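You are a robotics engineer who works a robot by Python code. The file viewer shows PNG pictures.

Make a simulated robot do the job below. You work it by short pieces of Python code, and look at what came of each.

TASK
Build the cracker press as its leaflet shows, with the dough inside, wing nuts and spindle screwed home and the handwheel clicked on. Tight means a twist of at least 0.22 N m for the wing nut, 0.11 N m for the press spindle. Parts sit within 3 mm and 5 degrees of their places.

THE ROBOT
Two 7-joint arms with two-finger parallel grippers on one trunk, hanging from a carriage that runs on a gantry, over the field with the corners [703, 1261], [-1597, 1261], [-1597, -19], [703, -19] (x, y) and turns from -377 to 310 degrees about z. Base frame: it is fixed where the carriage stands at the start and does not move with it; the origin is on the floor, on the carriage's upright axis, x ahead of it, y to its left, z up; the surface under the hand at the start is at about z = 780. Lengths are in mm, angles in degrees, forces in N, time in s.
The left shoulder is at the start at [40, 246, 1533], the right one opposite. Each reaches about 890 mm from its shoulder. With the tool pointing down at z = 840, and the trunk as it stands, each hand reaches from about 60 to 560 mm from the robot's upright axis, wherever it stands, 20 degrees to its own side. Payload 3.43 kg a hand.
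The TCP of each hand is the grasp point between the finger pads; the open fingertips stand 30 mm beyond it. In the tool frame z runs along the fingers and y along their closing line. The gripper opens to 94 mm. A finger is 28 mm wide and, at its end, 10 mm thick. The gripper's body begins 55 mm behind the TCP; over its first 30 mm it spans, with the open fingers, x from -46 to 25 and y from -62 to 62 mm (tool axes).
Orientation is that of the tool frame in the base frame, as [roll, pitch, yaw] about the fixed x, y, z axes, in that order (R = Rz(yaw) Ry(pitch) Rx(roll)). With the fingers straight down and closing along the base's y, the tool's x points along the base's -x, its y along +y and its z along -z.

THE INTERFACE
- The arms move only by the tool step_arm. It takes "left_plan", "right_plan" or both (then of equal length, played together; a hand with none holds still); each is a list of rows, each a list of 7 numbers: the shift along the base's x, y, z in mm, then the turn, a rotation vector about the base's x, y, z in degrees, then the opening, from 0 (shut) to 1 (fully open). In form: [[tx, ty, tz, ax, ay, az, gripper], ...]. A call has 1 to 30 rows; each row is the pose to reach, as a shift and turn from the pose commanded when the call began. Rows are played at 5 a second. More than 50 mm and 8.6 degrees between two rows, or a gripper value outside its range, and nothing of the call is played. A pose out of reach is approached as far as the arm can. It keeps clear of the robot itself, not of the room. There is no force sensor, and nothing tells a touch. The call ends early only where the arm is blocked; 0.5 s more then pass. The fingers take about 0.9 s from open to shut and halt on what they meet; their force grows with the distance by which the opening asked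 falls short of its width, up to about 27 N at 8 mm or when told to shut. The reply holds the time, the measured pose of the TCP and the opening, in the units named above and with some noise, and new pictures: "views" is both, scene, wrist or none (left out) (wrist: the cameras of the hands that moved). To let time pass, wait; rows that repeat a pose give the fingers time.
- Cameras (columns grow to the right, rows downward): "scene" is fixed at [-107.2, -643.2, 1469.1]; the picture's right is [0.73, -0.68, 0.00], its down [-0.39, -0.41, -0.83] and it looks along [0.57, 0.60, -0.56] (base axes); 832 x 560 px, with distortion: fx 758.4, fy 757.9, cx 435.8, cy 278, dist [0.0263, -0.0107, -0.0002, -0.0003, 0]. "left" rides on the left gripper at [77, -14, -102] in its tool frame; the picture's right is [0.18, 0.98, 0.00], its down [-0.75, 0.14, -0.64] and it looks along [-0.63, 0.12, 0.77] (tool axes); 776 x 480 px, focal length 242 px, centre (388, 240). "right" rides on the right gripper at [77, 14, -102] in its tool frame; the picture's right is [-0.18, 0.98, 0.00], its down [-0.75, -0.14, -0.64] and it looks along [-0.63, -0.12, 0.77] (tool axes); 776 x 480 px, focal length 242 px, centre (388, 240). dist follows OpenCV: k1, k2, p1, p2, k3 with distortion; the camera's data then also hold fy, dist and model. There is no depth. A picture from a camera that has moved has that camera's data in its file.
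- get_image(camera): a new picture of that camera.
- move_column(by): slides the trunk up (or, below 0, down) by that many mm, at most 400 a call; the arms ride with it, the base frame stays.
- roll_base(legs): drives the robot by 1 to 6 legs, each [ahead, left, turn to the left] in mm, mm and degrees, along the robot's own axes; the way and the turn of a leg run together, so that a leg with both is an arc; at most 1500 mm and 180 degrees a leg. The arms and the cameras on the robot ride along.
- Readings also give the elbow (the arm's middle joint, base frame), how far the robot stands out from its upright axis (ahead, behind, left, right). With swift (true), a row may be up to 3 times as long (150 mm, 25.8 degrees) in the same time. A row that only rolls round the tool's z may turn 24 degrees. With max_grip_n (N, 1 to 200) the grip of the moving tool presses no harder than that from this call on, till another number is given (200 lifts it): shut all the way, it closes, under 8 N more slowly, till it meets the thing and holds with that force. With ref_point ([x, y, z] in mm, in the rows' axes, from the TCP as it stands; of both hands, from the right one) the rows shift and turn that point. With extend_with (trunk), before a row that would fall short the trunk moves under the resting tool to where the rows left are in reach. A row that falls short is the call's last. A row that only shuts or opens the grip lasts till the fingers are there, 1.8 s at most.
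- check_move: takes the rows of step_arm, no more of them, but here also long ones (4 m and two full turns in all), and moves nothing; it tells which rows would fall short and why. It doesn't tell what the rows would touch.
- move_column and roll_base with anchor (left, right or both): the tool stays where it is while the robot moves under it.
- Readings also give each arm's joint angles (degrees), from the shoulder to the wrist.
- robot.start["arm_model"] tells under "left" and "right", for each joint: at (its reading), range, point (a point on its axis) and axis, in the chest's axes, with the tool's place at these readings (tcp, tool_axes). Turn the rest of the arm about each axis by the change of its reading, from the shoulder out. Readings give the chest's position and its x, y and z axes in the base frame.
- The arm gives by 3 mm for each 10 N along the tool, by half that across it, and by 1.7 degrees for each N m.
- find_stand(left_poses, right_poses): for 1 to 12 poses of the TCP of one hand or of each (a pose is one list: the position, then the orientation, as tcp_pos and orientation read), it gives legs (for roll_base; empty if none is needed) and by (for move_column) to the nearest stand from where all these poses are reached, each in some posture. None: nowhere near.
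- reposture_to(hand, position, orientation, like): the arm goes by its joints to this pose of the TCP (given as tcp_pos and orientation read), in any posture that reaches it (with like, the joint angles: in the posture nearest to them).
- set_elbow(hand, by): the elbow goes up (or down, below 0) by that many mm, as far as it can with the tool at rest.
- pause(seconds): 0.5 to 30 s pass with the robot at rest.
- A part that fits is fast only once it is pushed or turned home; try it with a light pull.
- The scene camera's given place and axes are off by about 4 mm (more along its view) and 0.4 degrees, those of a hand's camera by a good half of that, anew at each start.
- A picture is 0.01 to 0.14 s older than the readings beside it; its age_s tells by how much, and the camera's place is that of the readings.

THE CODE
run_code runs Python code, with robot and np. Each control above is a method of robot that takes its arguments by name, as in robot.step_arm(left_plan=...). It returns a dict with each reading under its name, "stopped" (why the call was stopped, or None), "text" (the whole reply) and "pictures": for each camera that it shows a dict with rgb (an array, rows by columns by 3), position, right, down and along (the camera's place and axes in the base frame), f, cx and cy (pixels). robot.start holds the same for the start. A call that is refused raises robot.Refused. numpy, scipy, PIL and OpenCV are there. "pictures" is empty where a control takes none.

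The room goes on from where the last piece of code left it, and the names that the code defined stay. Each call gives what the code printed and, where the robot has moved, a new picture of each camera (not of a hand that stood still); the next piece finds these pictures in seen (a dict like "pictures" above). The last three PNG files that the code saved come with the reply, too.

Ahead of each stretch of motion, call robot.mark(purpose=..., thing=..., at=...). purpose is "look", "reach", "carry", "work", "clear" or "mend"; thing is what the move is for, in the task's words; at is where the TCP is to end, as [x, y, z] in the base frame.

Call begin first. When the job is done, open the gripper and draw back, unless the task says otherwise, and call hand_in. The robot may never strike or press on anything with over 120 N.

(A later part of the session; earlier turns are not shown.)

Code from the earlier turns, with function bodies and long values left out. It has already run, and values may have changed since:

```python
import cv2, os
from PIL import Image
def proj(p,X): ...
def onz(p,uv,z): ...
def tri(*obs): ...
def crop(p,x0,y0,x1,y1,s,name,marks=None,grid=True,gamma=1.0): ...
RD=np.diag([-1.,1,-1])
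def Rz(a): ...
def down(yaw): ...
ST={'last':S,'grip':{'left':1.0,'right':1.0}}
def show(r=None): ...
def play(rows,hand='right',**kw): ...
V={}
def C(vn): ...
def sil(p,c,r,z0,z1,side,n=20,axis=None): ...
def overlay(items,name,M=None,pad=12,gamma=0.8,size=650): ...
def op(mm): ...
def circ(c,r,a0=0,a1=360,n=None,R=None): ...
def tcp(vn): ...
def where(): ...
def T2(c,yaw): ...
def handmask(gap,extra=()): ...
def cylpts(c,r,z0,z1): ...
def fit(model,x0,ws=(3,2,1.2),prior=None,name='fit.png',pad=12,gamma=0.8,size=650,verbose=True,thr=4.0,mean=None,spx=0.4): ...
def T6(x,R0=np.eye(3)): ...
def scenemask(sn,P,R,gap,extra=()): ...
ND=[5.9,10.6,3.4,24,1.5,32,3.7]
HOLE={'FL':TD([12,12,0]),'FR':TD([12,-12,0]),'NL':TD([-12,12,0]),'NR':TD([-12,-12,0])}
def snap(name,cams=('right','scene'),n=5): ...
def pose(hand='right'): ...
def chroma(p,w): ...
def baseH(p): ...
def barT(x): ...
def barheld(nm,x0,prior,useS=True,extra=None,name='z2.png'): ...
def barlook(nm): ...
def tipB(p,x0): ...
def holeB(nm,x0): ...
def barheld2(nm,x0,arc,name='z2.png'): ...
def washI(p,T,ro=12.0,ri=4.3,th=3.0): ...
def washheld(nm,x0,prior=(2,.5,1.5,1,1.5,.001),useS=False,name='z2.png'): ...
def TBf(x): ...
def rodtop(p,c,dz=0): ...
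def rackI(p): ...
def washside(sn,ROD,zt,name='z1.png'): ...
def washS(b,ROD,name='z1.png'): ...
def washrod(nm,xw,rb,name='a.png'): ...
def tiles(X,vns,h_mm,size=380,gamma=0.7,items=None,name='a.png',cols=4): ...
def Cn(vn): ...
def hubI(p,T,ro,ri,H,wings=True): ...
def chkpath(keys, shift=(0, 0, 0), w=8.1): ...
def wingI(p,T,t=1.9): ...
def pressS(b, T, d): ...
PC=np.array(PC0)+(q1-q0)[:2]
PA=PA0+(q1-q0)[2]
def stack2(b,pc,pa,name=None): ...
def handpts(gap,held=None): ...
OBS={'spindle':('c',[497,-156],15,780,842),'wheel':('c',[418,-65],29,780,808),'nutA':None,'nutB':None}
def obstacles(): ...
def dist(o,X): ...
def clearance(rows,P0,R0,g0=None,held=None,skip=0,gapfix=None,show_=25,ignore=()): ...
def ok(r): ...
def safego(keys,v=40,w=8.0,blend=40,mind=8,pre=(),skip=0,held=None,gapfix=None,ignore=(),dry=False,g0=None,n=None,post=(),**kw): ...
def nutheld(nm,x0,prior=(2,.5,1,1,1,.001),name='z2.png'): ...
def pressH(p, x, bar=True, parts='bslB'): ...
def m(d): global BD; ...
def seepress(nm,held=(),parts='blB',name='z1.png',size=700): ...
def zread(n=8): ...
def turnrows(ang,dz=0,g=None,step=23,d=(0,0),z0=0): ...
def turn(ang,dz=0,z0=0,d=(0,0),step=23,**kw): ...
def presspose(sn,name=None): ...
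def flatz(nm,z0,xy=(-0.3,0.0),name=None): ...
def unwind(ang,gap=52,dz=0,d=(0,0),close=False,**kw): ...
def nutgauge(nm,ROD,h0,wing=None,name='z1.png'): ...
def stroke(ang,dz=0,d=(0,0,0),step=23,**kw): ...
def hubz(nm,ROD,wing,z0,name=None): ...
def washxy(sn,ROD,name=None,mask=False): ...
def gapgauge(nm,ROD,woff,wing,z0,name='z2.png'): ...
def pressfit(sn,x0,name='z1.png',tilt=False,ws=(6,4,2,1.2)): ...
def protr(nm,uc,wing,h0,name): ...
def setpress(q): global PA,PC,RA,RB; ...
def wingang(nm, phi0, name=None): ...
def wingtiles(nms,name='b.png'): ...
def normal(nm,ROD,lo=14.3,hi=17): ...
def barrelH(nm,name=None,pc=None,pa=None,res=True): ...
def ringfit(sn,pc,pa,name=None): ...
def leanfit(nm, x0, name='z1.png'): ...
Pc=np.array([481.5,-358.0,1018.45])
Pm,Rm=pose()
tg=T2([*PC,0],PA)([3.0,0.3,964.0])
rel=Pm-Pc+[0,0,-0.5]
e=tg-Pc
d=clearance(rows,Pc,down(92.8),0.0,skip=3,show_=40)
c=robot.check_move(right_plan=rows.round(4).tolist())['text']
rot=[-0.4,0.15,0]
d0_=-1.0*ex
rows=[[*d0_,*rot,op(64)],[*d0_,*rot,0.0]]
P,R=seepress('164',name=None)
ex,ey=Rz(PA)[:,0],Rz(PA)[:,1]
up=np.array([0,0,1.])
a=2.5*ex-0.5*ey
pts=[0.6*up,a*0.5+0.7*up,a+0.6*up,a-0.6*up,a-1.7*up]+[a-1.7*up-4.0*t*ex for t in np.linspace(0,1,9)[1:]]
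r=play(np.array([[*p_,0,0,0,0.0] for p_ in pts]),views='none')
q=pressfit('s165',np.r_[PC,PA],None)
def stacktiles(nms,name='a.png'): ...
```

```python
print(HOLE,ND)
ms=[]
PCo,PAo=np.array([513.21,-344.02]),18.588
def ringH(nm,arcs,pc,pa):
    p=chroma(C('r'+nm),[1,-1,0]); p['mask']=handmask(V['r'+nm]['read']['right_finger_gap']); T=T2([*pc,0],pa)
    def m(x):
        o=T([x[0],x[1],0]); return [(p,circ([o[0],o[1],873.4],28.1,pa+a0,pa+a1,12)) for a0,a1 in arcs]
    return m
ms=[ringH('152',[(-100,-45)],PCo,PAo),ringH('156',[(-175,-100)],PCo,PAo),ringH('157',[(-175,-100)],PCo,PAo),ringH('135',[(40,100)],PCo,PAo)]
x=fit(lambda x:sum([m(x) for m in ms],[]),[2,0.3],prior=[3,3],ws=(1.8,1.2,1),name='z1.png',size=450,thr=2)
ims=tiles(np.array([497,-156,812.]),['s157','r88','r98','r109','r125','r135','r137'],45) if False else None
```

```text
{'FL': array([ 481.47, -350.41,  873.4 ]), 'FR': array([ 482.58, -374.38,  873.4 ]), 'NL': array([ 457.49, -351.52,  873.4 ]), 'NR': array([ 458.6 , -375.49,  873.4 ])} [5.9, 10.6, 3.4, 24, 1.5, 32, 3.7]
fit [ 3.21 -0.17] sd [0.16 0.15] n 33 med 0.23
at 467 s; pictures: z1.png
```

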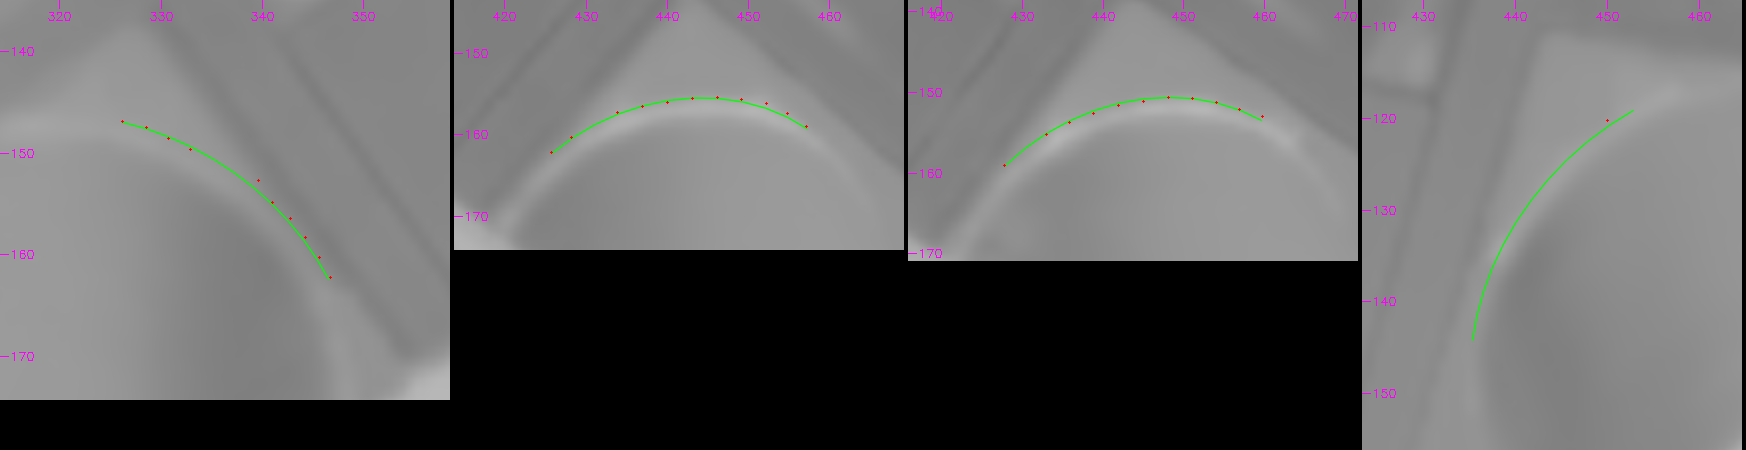

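```python
X=np.array([470.3,-363,874.]); L=[]
for k in V:
    if k[0]=='r':
        try:
            p=C(k); uv=proj(p,X)[0]; dep=(X-p['position'])@p['along']
            if 40<dep<260 and 20<uv[0]<750 and 20<uv[1]<250: L.append((k,round(dep),V[k]['read']['clock'],V[k]['read']['right_finger_gap']))
        except Exception as e: pass
print(L)
```

```text
[('r10', 209, 22.7, 79.6), ('r16', 257, 39.1, 71.6), ('r17', 143, 41.7, 71.6), ('r23', 153, 59.7, 55.8), ('r24', 148, 60.6, 55.8), ('r30', 167, 73.5, 10.9), ('r31', 148, 75.0, 10.9), ('r34', 163, 89.1, 10.5), ('r35', 146, 90.6, 10.5), ('r38', 184, 108.9, 10.4), ('r39', 163, 110.4, 10.4), ('r42', 183, 128.5, 10.0), ('r43', 161, 130.0, 10.0), ('r48', 165, 148.5, 54.3), ('r49', 155, 149.7, 54.3), ('r57', 183, 175.8, 55.6), ('r58', 173, 177.0, 55.6), ('r59', 226, 180.9, 62.6), ('r64', 233, 196.1, 42.6), ('r65', 215, 197.6, 42.6), ('r66', 219, 201.0, 32.0), ('r68', 243, 212.1, 16.1), ('r69', 240, 213.0, 16.1), ('r70', 235, 214.2, 16.1), ('r71', 215, 216.0, 16.1), ('r72', 256, 219.9, 30.4), ('r80', 218, 239.2, 18.3), ('r87', 196, 258.4, 18.3), ('r93', 254, 278.5, 33.9), ('r94', 238, 280.0, 33.9), ('r95', 240, 280.8, 33.9), ('r96', 234, 282.1, 33.9), ('r97', 226, 283.1, 33.9), ('r103', 212, 298.3, 22.3), ('r104', 201, 299.7, 22.3), ('r105', 194, 300.6, 22.3), ('r106', 194, 301.9, 22.3), ('r107', 195, 302.8, 22.3), ('r108', 194, 304.4, 22.3), ('r124', 207, 342.6, 16.0), ('r132', 189, 380.2, 0.1), ('r138', 258, 389.4, 15.4), ('r142', 249, 405.9, 15.5), ('r143', 222, 407.3, 15.5), ('r144', 209, 408.6, 15.2), ('r146', 207, 416.8, 53.9), ('r148', 193, 430.5, 15.1), ('r149', 206, 434.7, 54.3), ('r150', 246, 438.5, 14.9), ('r151', 213, 441.8, 53.7), ('r155', 258, 447.1, 15.0), ('r156', 253, 447.6, 14.9), ('r157', 248, 448.1, 15.0), ('r158',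 220, 451.0, 61.8), ('r159', 222, 453.1, 33.6), ('r160', 223, 454.6, 33.8), ('r161', 229, 456.7, 34.3), ('r162', 234, 458.0, 33.5), ('r163', 197, 460.8, 78.0), ('r164', 198, 463.9, 55.3), ('r165', 198, 466.7, 55.3)]
at 467 s; pictures: none, as the robot has not moved
```

```python
print([(k,V[k]['read']['clock']) for k in V if k[0]=='s' and 44<=int(''.join(c for c in k if c.isdigit()) or 0)<=60])
vs=[k for k in ['s44','s45','r48','r49','s50','s51','r50','s55'] if k in V]
for k in vs: V[k].pop('mask',None)
tiles(np.array([470.3,-363,876.]),vs,42,size=480,name='a.png')
```

```text
[('s44', 136.0), ('s45', 138.1), ('s46', 140.2), ('s47', 145.8), ('s48', 148.5), ('s49', 149.7), ('s50', 155.0), ('s51', 157.8), ('s52', 161.5), ('s53', 165.8), ('s55', 169.3), ('s57', 175.8), ('s58', 177.0), ('s59', 180.9), ('s60', 183.1)]
at 467 s; pictures: a.png
```

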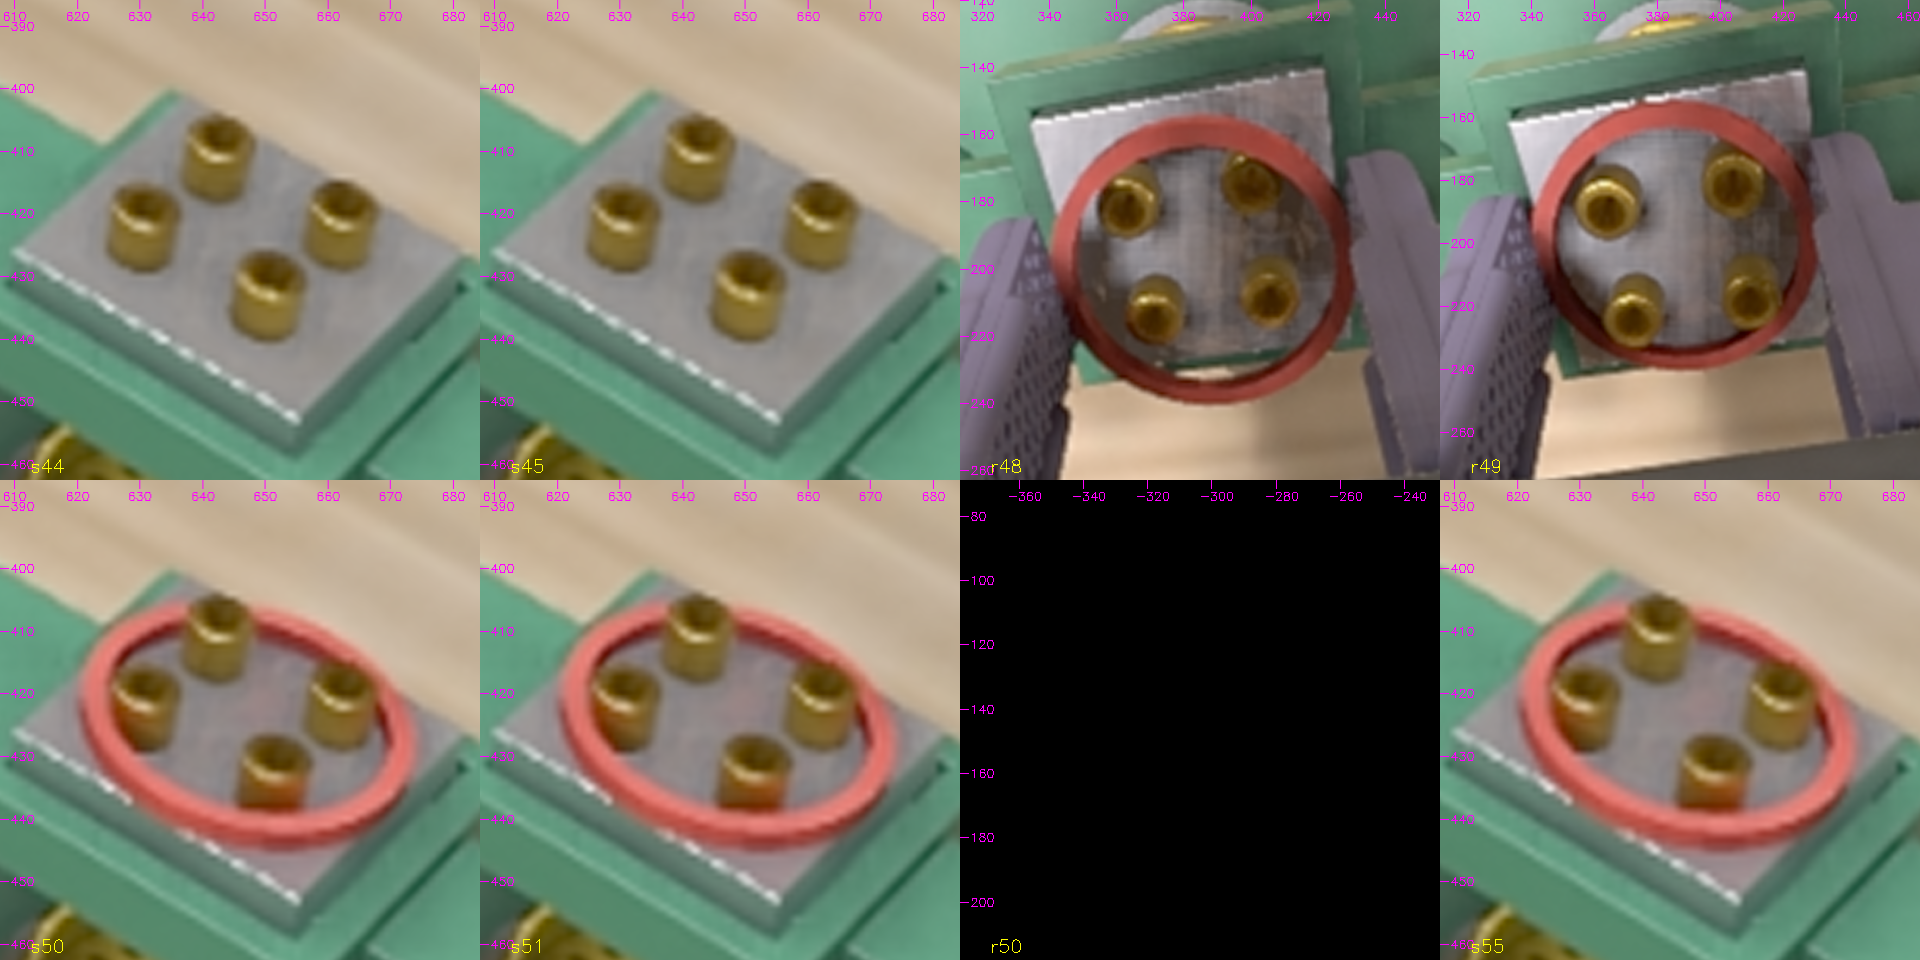

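```python
X=np.array([497,-156,812.]); L=[]
for k in V:
    if k[0] in 'rl':
        try:
            p=C(k); uv=proj(p,X)[0]; dep=(X-p['position'])@p['along']
            if 40<dep<300 and 20<uv[0]<750 and 20<uv[1]<330 and not handmask(V[k]['read']['right_finger_gap'])[int(uv[1]),int(uv[0])]: L.append((k,round(dep),p['position'].round().tolist()))
        except Exception as e: pass
print(L)
vs=['s165']+[l[0] for l in sorted(L,key=lambda l:l[1])[:11]]
tiles(X,vs,36,size=440,name='a.png')
```

```text
[('r7', 155, [395.0, -355.0, 951.0]), ('r8', 143, [395.0, -354.0, 936.0]), ('r9', 143, [394.0, -354.0, 934.0]), ('r10', 265, [358.0, -128.0, 1040.0]), ('r17', 187, [393.0, -350.0, 995.0]), ('r18', 261, [367.0, -97.0, 1040.0]), ('r23', 200, [394.0, -351.0, 1009.0]), ('r24', 194, [395.0, -351.0, 1004.0]), ('r25', 262, [355.0, -134.0, 1033.0]), ('r26', 211, [462.0, 26.0, 1031.0]), ('r27', 157, [471.0, 29.0, 966.0]), ('r28', 142, [471.0, 28.0, 947.0]), ('r30', 214, [405.0, -338.0, 1036.0]), ('r31', 195, [406.0, -338.0, 1012.0]), ('r34', 208, [407.0, -363.0, 1035.0]), ('r35', 192, [407.0, -362.0, 1012.0]), ('r38', 229, [383.0, -340.0, 1039.0]), ('r39', 208, [382.0, -339.0, 1010.0]), ('r42', 229, [383.0, -365.0, 1040.0]), ('r43', 207, [382.0, -363.0, 1012.0]), ('r48', 208, [409.0, -345.0, 1031.0]), ('r49', 198, [409.0, -348.0, 1018.0]), ('r50', 199, [500.0, 86.0, 1038.0]), ('r53', 197, [504.0, 76.0, 1041.0]), ('r56', 242, [442.0, 13.0, 1063.0]), ('r57', 228, [393.0, -350.0, 1047.0]), ('r58', 218, [395.0, -350.0, 1036.0]), ('r59', 267, [374.0, -128.0, 1054.0]), ('r64', 278, [397.0, -351.0, 1115.0]), ('r65', 260, [396.0, -348.0, 1092.0]), ('r66', 259, [374.0, -126.0, 1044.0]), ('r67', 281, [401.0, 215.0, 1043.0]), ('r68', 288, [394.0, -353.0, 1128.0]), ('r69', 286, [394.0, -349.0,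 1124.0]), ('r70', 280, [394.0, -349.0, 1117.0]), ('r71', 260, [394.0, -348.0, 1090.0]), ('r72', 296, [369.0, -127.0, 1089.0]), ('r80', 258, [391.0, -270.0, 1080.0]), ('r87', 234, [400.0, -428.0, 1082.0]), ('r88', 202, [437.0, -213.0, 1019.0]), ('r98', 178, [434.0, -196.0, 1001.0]), ('r109', 176, [432.0, -185.0, 1008.0]), ('r125', 252, [415.0, -224.0, 1137.0]), ('r127', 246, [420.0, -220.0, 1137.0]), ('r129', 243, [420.0, -220.0, 1135.0]), ('r130', 243, [421.0, -220.0, 1134.0]), ('r135', 254, [555.0, -233.0, 1133.0]), ('r136', 255, [556.0, -233.0, 1134.0]), ('r137', 276, [564.0, -255.0, 1134.0]), ('r138', 291, [564.0, -273.0, 1134.0])]
at 467 s; pictures: a.png
```

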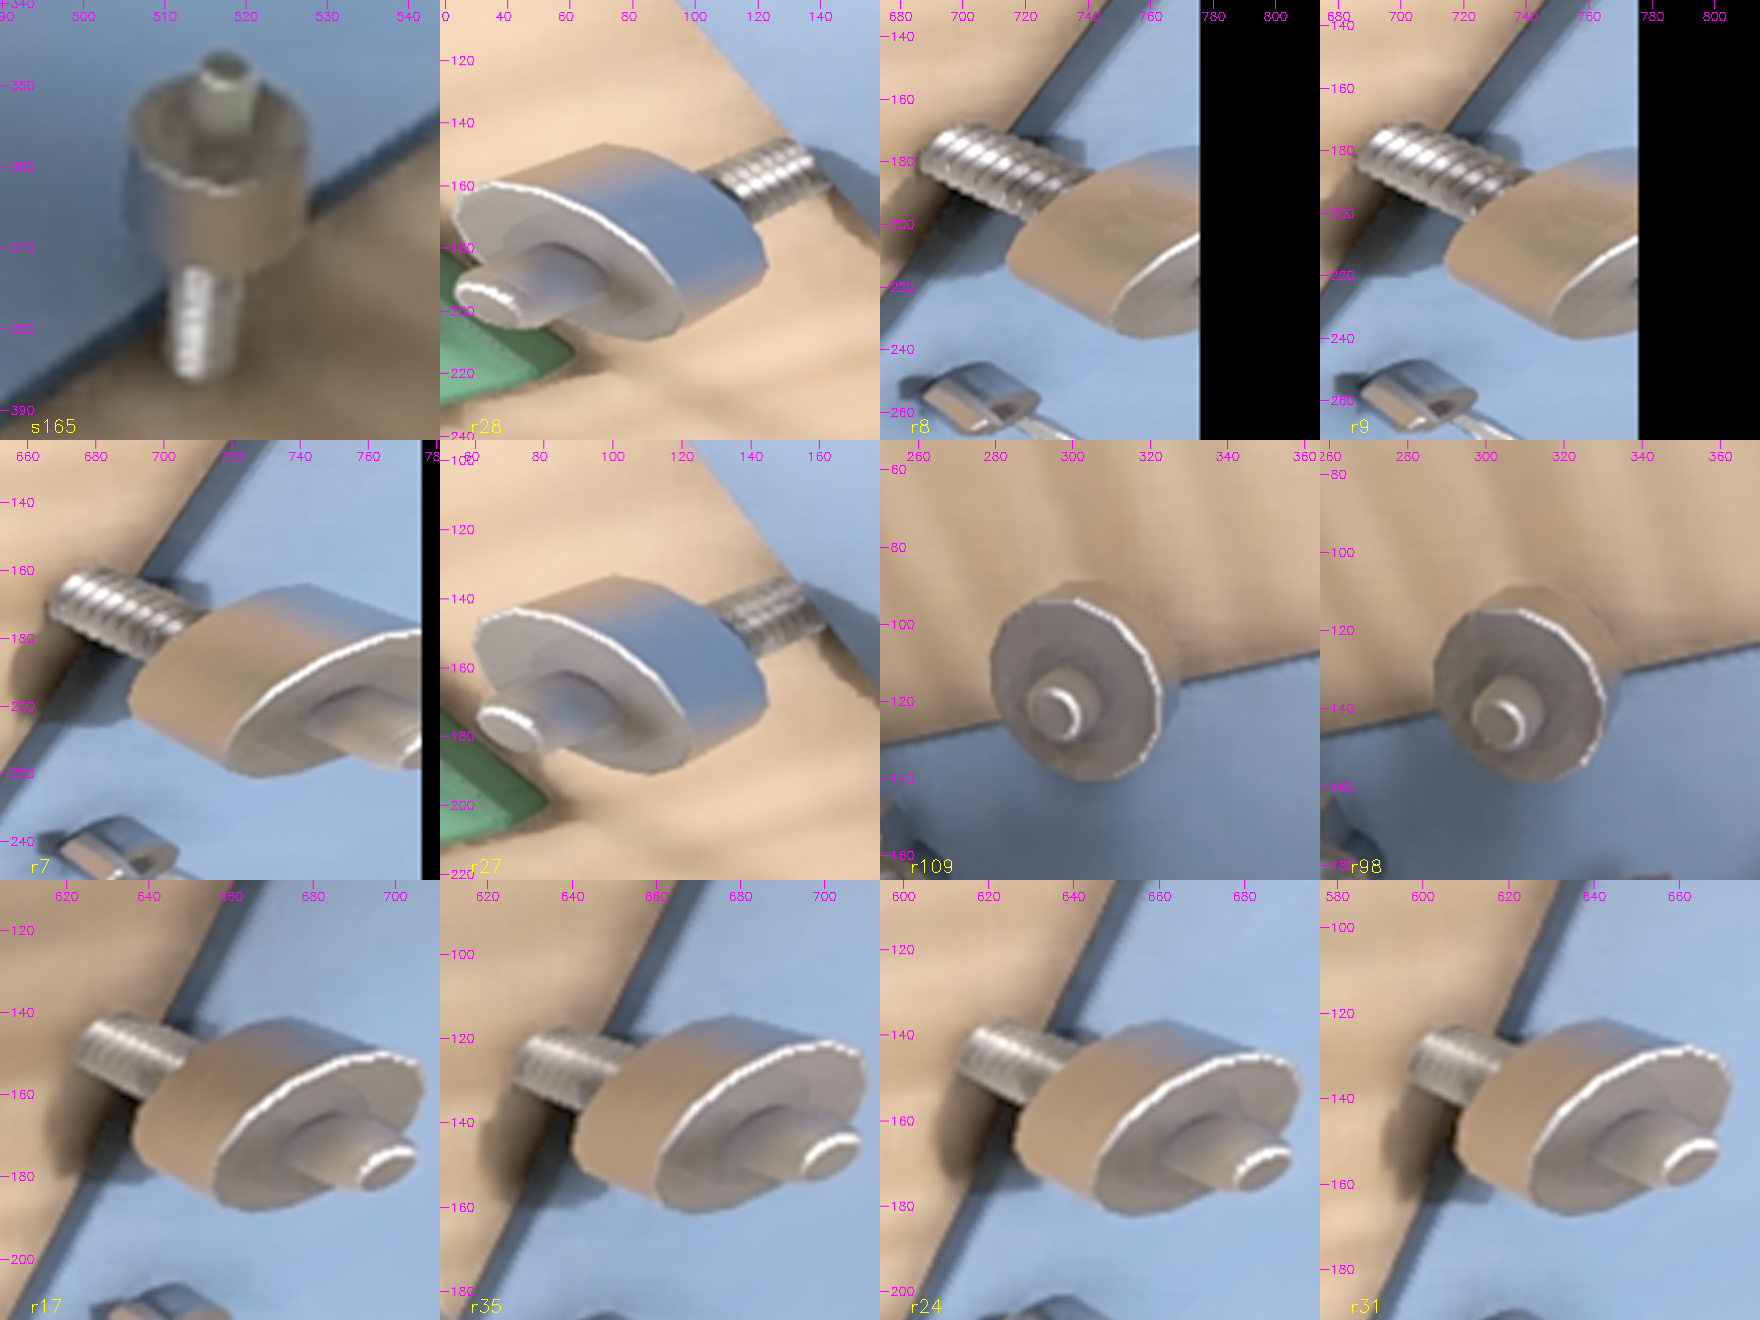

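```python
def spinI(p,T,d,parts='tcp'):
    # local z=0 at the collar's underside; d=(rt,Lt,R,H,rp,Lp)
    rt,Lt,R,H,rp,Lp=d; o=T([0,0,0]); ax=T([0,0,1])-o; out=[]
    loc=np.array([(p['position']-o)@(T(e)-o) for e in np.eye(3)]); A=np.degrees(np.arctan2(loc[1],loc[0])); tan=loc[2]/np.hypot(*loc[:2])
    hid=np.sqrt(R*R-rt*rt)*max(tan,0)
    if 'c' in parts:
        out+=[(p,T(circ([0,0,0],R,A-65,A+65,16))),(p,T(circ([0,0,H],R,A+95,A+140,6))),(p,T(circ([0,0,H],R,A-140,A-95,6)))]+[(p,sil(p,o,R,2,H-2,s_,8,ax)) for s_ in (1,-1)]
    if 't' in parts and hid<Lt-5:
        out+=[(p,sil(p,o,rt,-Lt+2,-hid-1,s_,10,ax)) for s_ in (1,-1)]+[(p,T(circ([0,0,-Lt],rt-0.5,A-50,A+50,6)))]
    if 'p' in parts:
        out+=[(p,sil(p,o,rp,H+3,H+Lp-2,s_,6,ax)) for s_ in (1,-1)]+[(p,T(circ([0,0,H+Lp-0.5],rp-0.4,A+120,A+240,8)))]
    return out
cams=[Cn(k) for k in ['s165','r28','r27','r7','r17','r24','r109','r98']]
# rough start from clicked points
print(tri([(cams[0],(517.5,347.5)),(cams[1],(16+0,0))]) if False else '')
def m(x): 
    T=T2([x[0],x[1],x[2]],0); return sum([spinI(p,T,x[3:]) for p in cams],[])
x0=[497,-156,810,5.5,25,13.5,16,4.5,13]
overlay(m(x0),'z1.png',None,12,.8,330)
```

```text
at 467 s; pictures: none, as the robot has not moved
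```

```python
import os; print(os.path.getmtime('z1.png'), Image.open('z1.png').size)
tiles(X,['s165','r28','r27','r7','r17','r24','r109','r98'],36,size=440,name='a.png',items=lambda p:[i[1] for i in spinI(p,T2(x0[:3],0),x0[3:])])
```

```text
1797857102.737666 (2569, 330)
at 467 s; pictures: a.png
```

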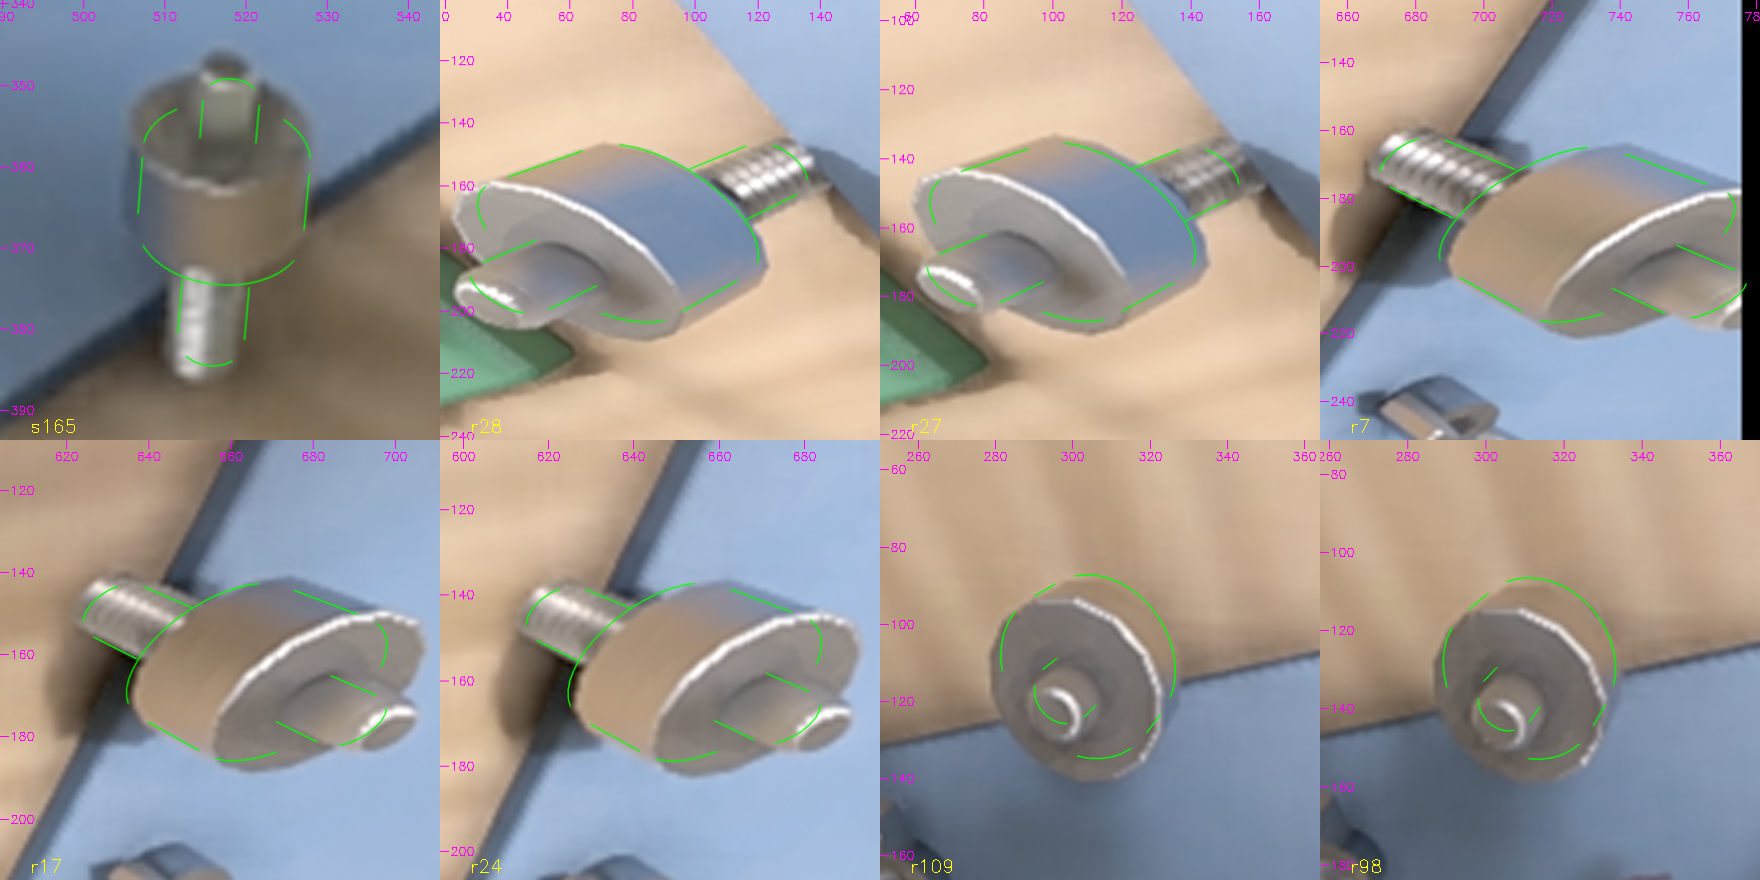

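```python
x0=[497,-154.8,811,5.8,27,14.5,17,4.8,14]
xs=fit(m,x0,prior=[3,3,3,1,3,2,3,1,3],ws=(4,3,2,1.5),name=None,thr=3)
tiles(X,['s165','r28','r27','r7','r17','r24','r109','r98'],36,size=440,name='a.png',items=lambda p:[i[1] for i in spinI(p,T2(xs[:3],0),xs[3:])])
# pitch: brightness along the thread's near side in r8, r9, r7, r28
for vn in ['r8','r9','r7','r28']:
    p=Cn(vn); d=p['position'][:2]-xs[:2]; d/=np.linalg.norm(d); zz=np.linspace(786,800,141)
    Xs=np.c_[np.tile(xs[:2]+d*5.7,(141,1)),zz]; uv=proj(p,Xs); g=cv2.remap(p['rgb'].mean(2).astype(np.float32),uv[:,0:1].astype(np.float32),uv[:,1:2].astype(np.float32),cv2.INTER_CUBIC)[:,0]
    g=g-np.polyval(np.polyfit(zz,g,3),zz); ps=np.linspace(0.9,3.5,261); pw=[abs((g*np.exp(2j*np.pi*zz/p_)).sum()) for p_ in ps]; print(vn,'pitch',ps[np.argmax(pw)])
```

```text
fit [ 497.4  -154.15  811.55    5.95   28.12   14.69   17.35    4.93   13.14] sd [0.02 0.03 0.07 0.04 0.18 0.03 0.13 0.04 0.12] n 583 med 0.37
r8 pitch 2.96
r9 pitch 3.01
r7 pitch 3.0
r28 pitch 3.09
at 467 s; pictures: a.png
```

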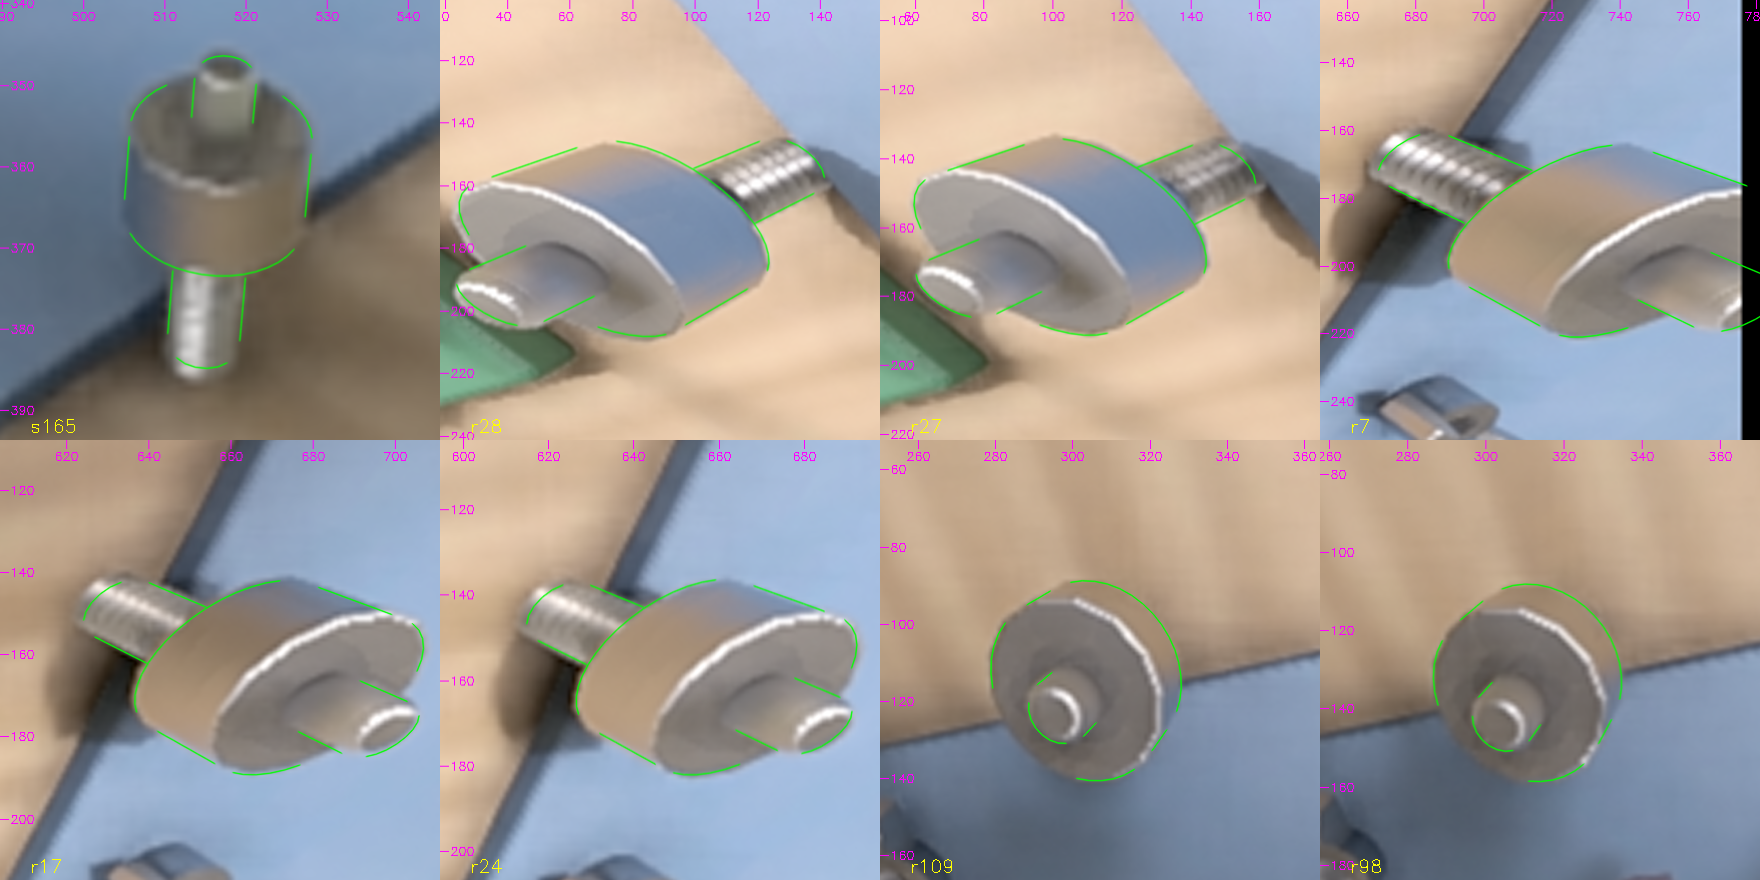

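```python
SPC=xs[:2].copy(); SD=np.array([5.95,29.5,14.7,17.5,4.95,13.1]); SZ=811.5
b=Cn('s165'); print('leaflet foot',onz(b,(539,262),789),onz(b,(775,378),785))
OBS['spindle']=('c',SPC,15,780,829); OBS['peg']=('c',SPC,5,829,842)
P,R=pose(); rel=2.3*ex+0.3*ey+1.2*up
robot.mark(purpose='clear',thing='barrel',at=[float(PC[0]),float(PC[1]),1050.0])
r=play(np.array([[*(rel*0.6),0,0,0,0.0],[*rel,0,0,0,0.0],[*rel,0,0,0,op(74)]]),views='none'); show(r); ok(r); where()
snap('166'); x,y=stack2(C('s166'),PC,PA,None); stacktiles(['163','165','166'])
P,R=pose()
keys=[(np.r_[PC,1056],down(96),op(74)),(np.r_[SPC+[0,-35],1056],down(150),op(60)),(np.r_[SPC,960],down(185),op(52)),(np.r_[SPC,872],down(190),op(50))]
rows=safego(keys,v=42,blend=[12,45,30],dry=True); print(rows.round(1))
```

```text
leaflet foot [744.46  14.73 789.  ] [ 762.23 -387.79  785.  ]
t 467.8 stopped None tcp [486.4, -367.4, 962.0] [180.0, 0.0, -86.7] gap 74.0 q [51.3, 57.0, -95.2, 88.9, -50.6, -19.2, 22.7] base [109.1, 0.4, 0.1] chest [111.6, -0.2, 1538.8]
TCP [ 485.59 -366.56  961.67] rot [ 0.04  0.11 93.32]
barrel [-0.22 -0.2 ] [-0.26  0.19] die [-0.51  0.38] -0.24165300607126117
clearance {'spindle': (15.6, 17), 'nutA': (4.8, 9), 'peg': (20.0, 17), 'rodA': (12.5, 7), 'barrel': (7.7, 1), 'bar': (19.5, 2)}
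17 rows; every row is in reach
[[  0.1   0.1  22.2   0.   -0.    0.6   0.8]
 [  0.1   0.4  62.6   0.   -0.1   1.8   0.8]
 [  0.8  10.   94.1   0.1  -0.1   5.5   0.8]
 [  2.5  35.2  94.3   0.1  -0.1  13.2   0.8]
 [  4.1  60.3  94.3   0.1  -0.1  20.9   0.7]
 [  5.8  85.5  94.3   0.1  -0.1  28.6   0.7]
 [  7.4 110.7  94.3   0.1  -0.1  36.3   0.7]
 [  9.1 135.7  94.2   0.1  -0.1  44.    0.7]
 [ 10.4 157.5  90.1   0.1  -0.1  51.7   0.7]
 [ 11.3 174.4  80.2   0.1  -0.1  59.4   0.6]
 [ 11.7 186.9  64.8   0.1  -0.1  67.    0.6]
 [ 11.8 195.5  44.8   0.1  -0.1  74.7   0.6]
 [ 11.8 203.1  23.6   0.1  -0.   82.4   0.6]
 [ 11.8 210.3  -5.    0.1  -0.   90.1   0.6]
 [ 11.8 212.4 -45.3   0.1  -0.   94.2   0.5]
 [ 11.8 212.4 -77.6   0.1  -0.   96.    0.5]
 [ 11.8 212.4 -89.7   0.1  -0.   96.7   0.5]]
at 468 s; pictures: scene, right, a.png
```

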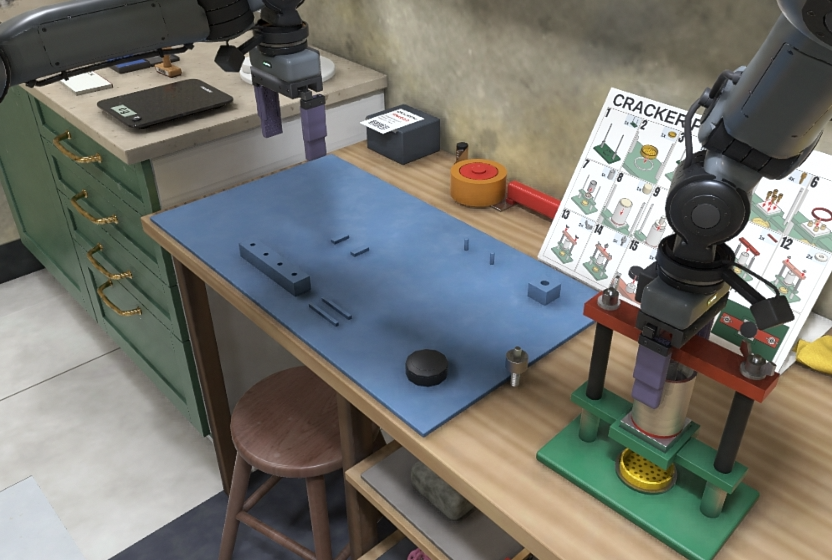

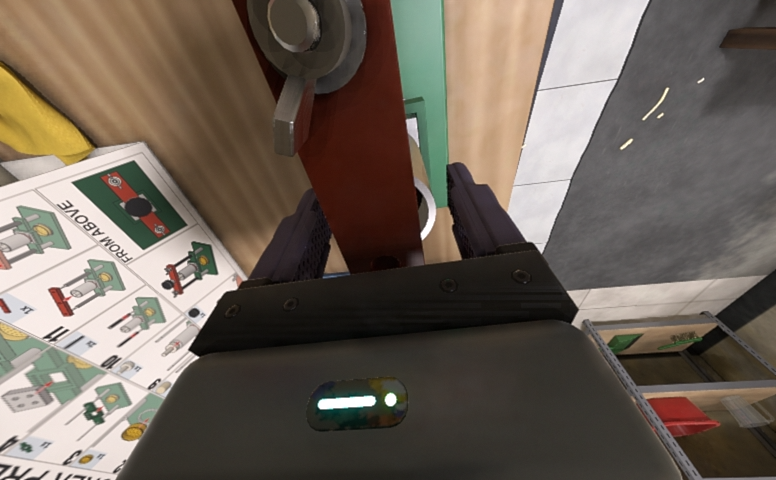

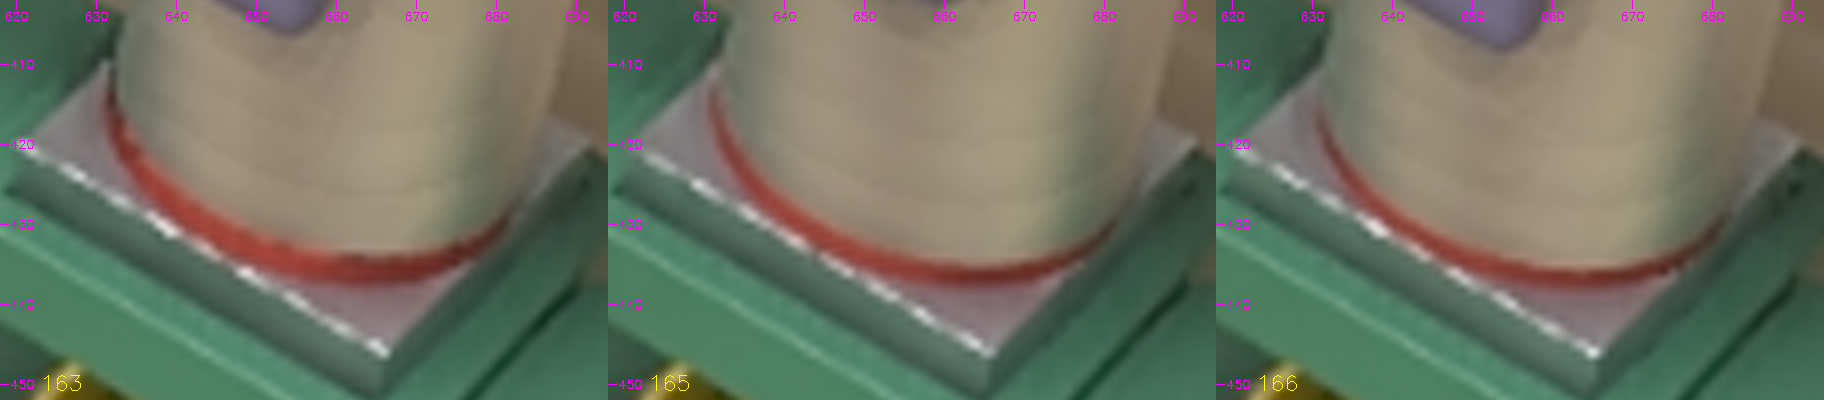

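```python
robot.mark(purpose='reach',thing='press spindle',at=[float(SPC[0]),float(SPC[1]),845.0])
keys=[(np.r_[PC,1064],down(96),op(74)),(np.r_[SPC+[0,-20],1064],down(155),op(60)),(np.r_[SPC,960],down(186),op(52)),(np.r_[SPC,872],down(190),op(50))]
safego(keys,v=42,blend=[12,45,30],mind=7); ST['yaw']=190
snap('167'); P,R=pose()
p=C('r167'); p['mask']=handmask(V['r167']['read']['right_finger_gap']); scenemask('s167',P,R,V['r167']['read']['right_finger_gap']); b=C('s167')
x=fit(lambda x:spinI(p,T2([x[0],x[1],SZ+x[2]],0),SD,'cp'),[*SPC,0],prior=[2,2,.4],ws=(4,3,2,1.2),name='z1.png',thr=3,size=500); print(x[:2]-SPC, 'TCP-spindle',P[:2]-x[:2])
x_,y_=stack2(Cn('s167'),PC,PA,None); ringfit('s167',PC,PA,None)
```

```text
clearance {'spindle': (15.6, 17), 'nutA': (13.8, 9), 'peg': (20.0, 17), 'rodA': (20.5, 8), 'barrel': (7.7, 1), 'bar': (19.5, 2)}
17 rows; every row is in reach
t 472.2 stopped None tcp [498.8, -154.2, 871.6] [-179.7, -0.1, 10.0] gap 50.2 q [53.6, 21.3, -112.4, 68.7, -44.3, -19.3, -53.9] base [109.2, 0.3, 0.1] chest [111.5, -0.1, 1539.2]
TCP [ 498.12 -153.58  871.49] rot [   0.21    0.42 -169.8 ]
fit [ 498.08 -154.5    -0.24] sd [0.18 0.06 0.32] n 62 med 0.24
[ 0.69 -0.35] TCP-spindle [0.04 0.92]
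barrel [-0.02 -0.37] [-0.1   0.34] die [-0.43  0.38] -0.2478435221770745
fit [1.49 0.42] sd [0.18 0.15] n 23 med 0.06
at 472 s; pictures: scene, right, z1.png
```

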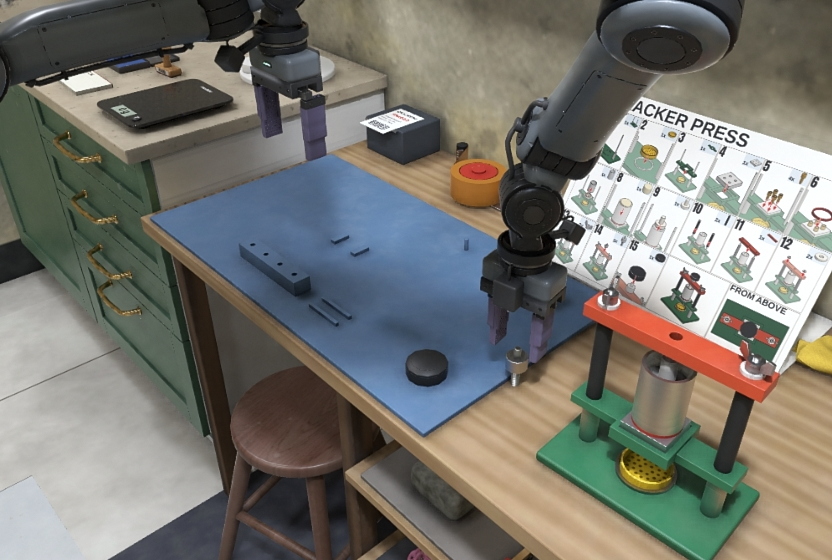

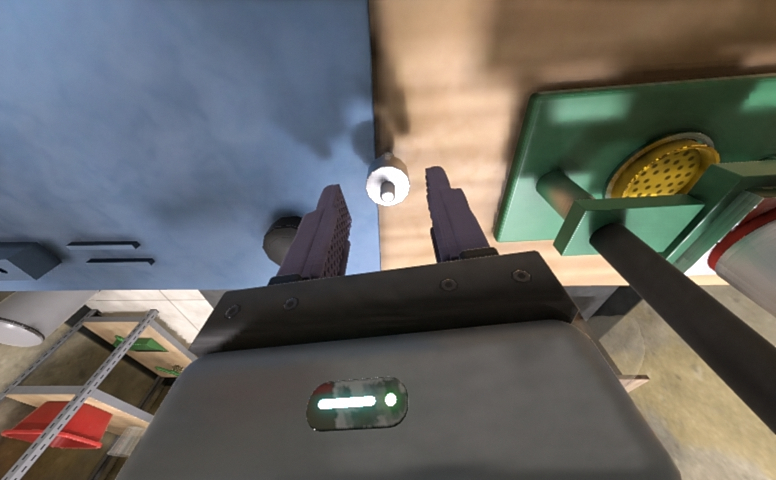

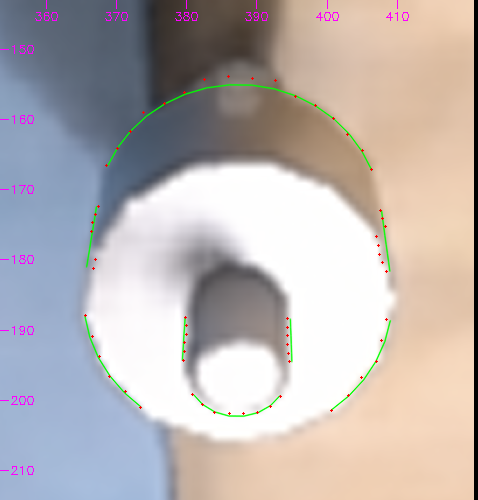

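```python
Image.fromarray(crop(V['r167'],680,160,776,310,6,None,gamma=.8)).save('a.png')
tg=np.r_[x[0]-0.1,x[1],844.8]
keys=[(tg,down(190),op(42))]
safego(keys,v=14,ignore=('spindle','peg'),post=(None,0.0),mind=5)
snap('168'); P,R=pose(); print(P-tg)
```

```text
clearance {}
6 rows; every row is in reach
t 473.8 stopped None tcp [498.5, -156.2, 845.4] [180.0, 0.1, 10.0] gap 29.2 q [50.9, 18.2, -113.2, 61.3, -41.9, -16.8, -56.5] base [109.1, 0.4, 0.1] chest [111.5, -0.1, 1539.2]
TCP [ 498.14 -156.    844.85] rot [  -0.43   -0.29 -169.86]
[ 0.15 -1.49  0.05]
at 474 s; pictures: scene, right, a.png
```

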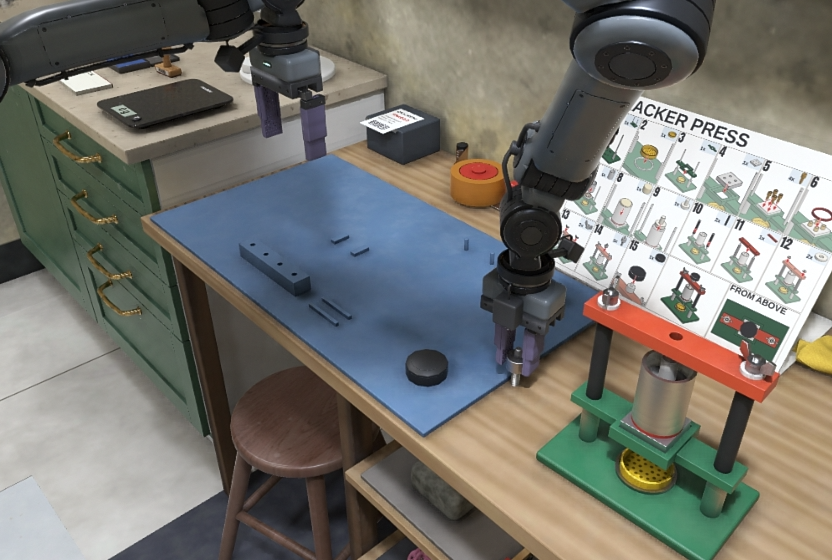

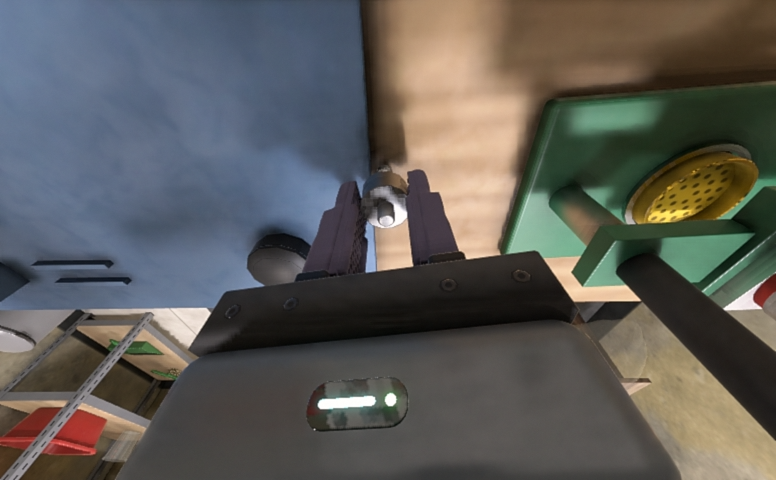

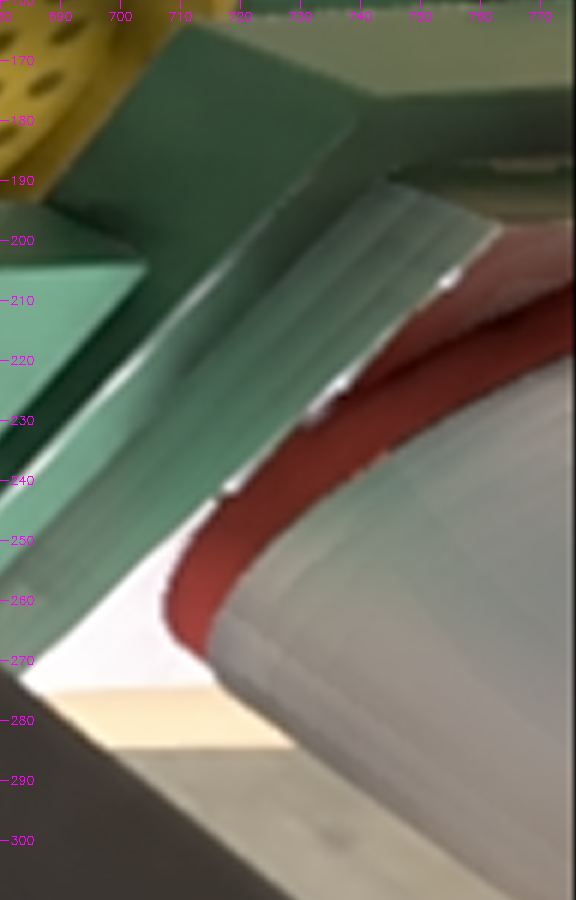

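```python
print(RD)
def spinheld(nm,x0,parts='tcp',sparts='tc',name='z1.png',pri=[1.5,.4,1.5,1,2,.01],scene=True):
    rn,sn='r'+nm,'s'+nm; gap=V[rn]['read']['right_finger_gap']; P,R=tcp(rn)
    p=C(rn); p['mask']=handmask(gap-2); scenemask(sn,P,R,gap); b=C(sn)
    def m(x):
        Th=T6(x,RD); T=lambda X:P+Th(X)@R.T
        o=spinI(p,T,SD,parts.replace('t',''))
        if 't' in parts:
            oo=T([0,0,0]); ax=T([0,0,1])-oo; A=np.degrees(np.arctan2(*[(p['position']-oo)@(T(e)-oo) for e in ([0,1,0],[1,0,0])]))
            o+=[(p,T(circ([0,0,-SD[1]],SD[0]-.3,A-40,A+40,8)))]
        return o+(spinI(b,T,SD,sparts) if scene else [])
    x=fit(m,x0,prior=pri,ws=(2.5,1.5,1.2),name=name,size=600,thr=3); return x
xsp=spinheld('168',[0,0,33.3,0,0,0])
```

```text
[[-1.  0.  0.]
 [ 0.  1.  0.]
 [ 0.  0. -1.]]
fit [ 0.51  0.03 33.58  0.3   1.81 -0.  ] sd [0.11 0.1  0.19 0.24 0.3  0.01] n 66 med 0.22
at 474 s; pictures: z1.png
```

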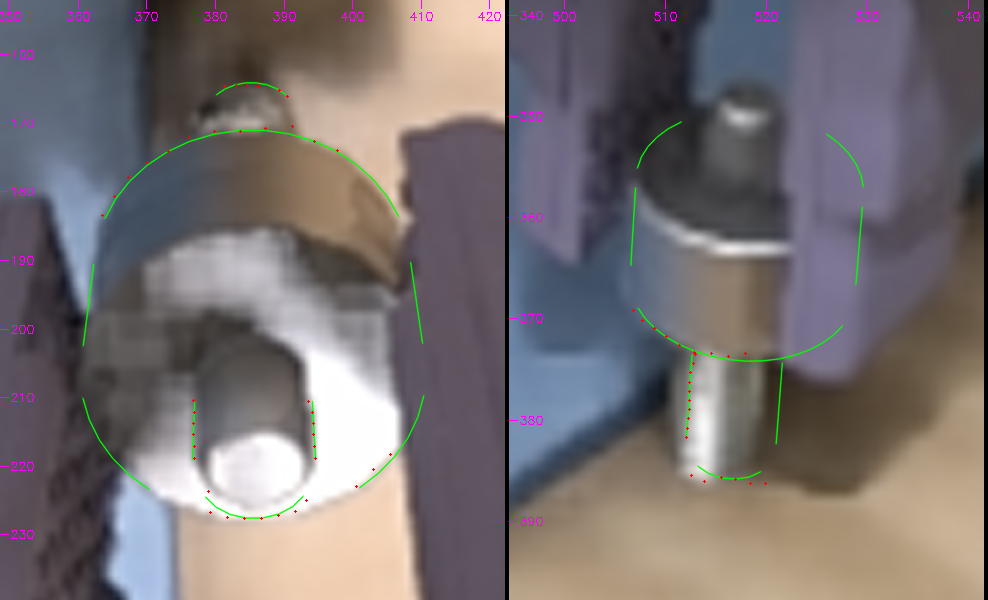

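```python
OBS['spindle']=None; OBS['peg']=None
HS=np.vstack([cylpts([0,0],6,33,64),cylpts([0,0],15,15,34)])
tg=np.r_[PC,1063.0]
robot.mark(purpose='carry',thing='press spindle',at=[float(PC[0]),float(PC[1]),1055.0])
P,R=pose()
keys=[(np.r_[P[:2],900],down(193),None),(np.r_[P[:2]+[-3,-25],1098],down(232),None),(np.r_[PC,1098],down(286),None),(tg,down(290),None)]
safego(keys,v=44,blend=[25,60,20],held=HS,gapfix=29.2,mind=6); ST['yaw']=290
snap('169')
P,R=seepress('169',held=[HS],name='z2.png'); print('local',(Rz(-PA)@np.r_[P[:2]-PC,0])[:2])
tiles(np.r_[PC,1005.],['r169','s169'],32,size=750,cols=2)
```

```text
clearance {'nutA': (15.0, 12), 'rodA': (21.5, 11), 'bar': (6.7, 15)}
15 rows; every row is in reach
t 477.2 stopped None tcp [485.9, -366.1, 1063.7] [-179.9, -0.2, 109.9] gap 29.2 q [84.6, 61.2, -124.8, 105.7, -52.0, -12.3, -158.9] base [109.1, 0.4, 0.1] chest [111.0, -0.5, 1540.6]
TCP [ 486.81 -364.43 1063.75] rot [  0.15  -0.01 -70.06]
fit [ 0.01  0.38  0.37  0.01  0.02 -0.03] sd [0.13 0.4  0.25 0.05 0.03 0.06] n 91 med 0.14
TCP vs press map [ 486.76 -364.04 1064.1 ] [  0.15   0.   -70.09]
local [1.05 1.83]
at 477 s; pictures: scene, right, z2.png, a.png
```

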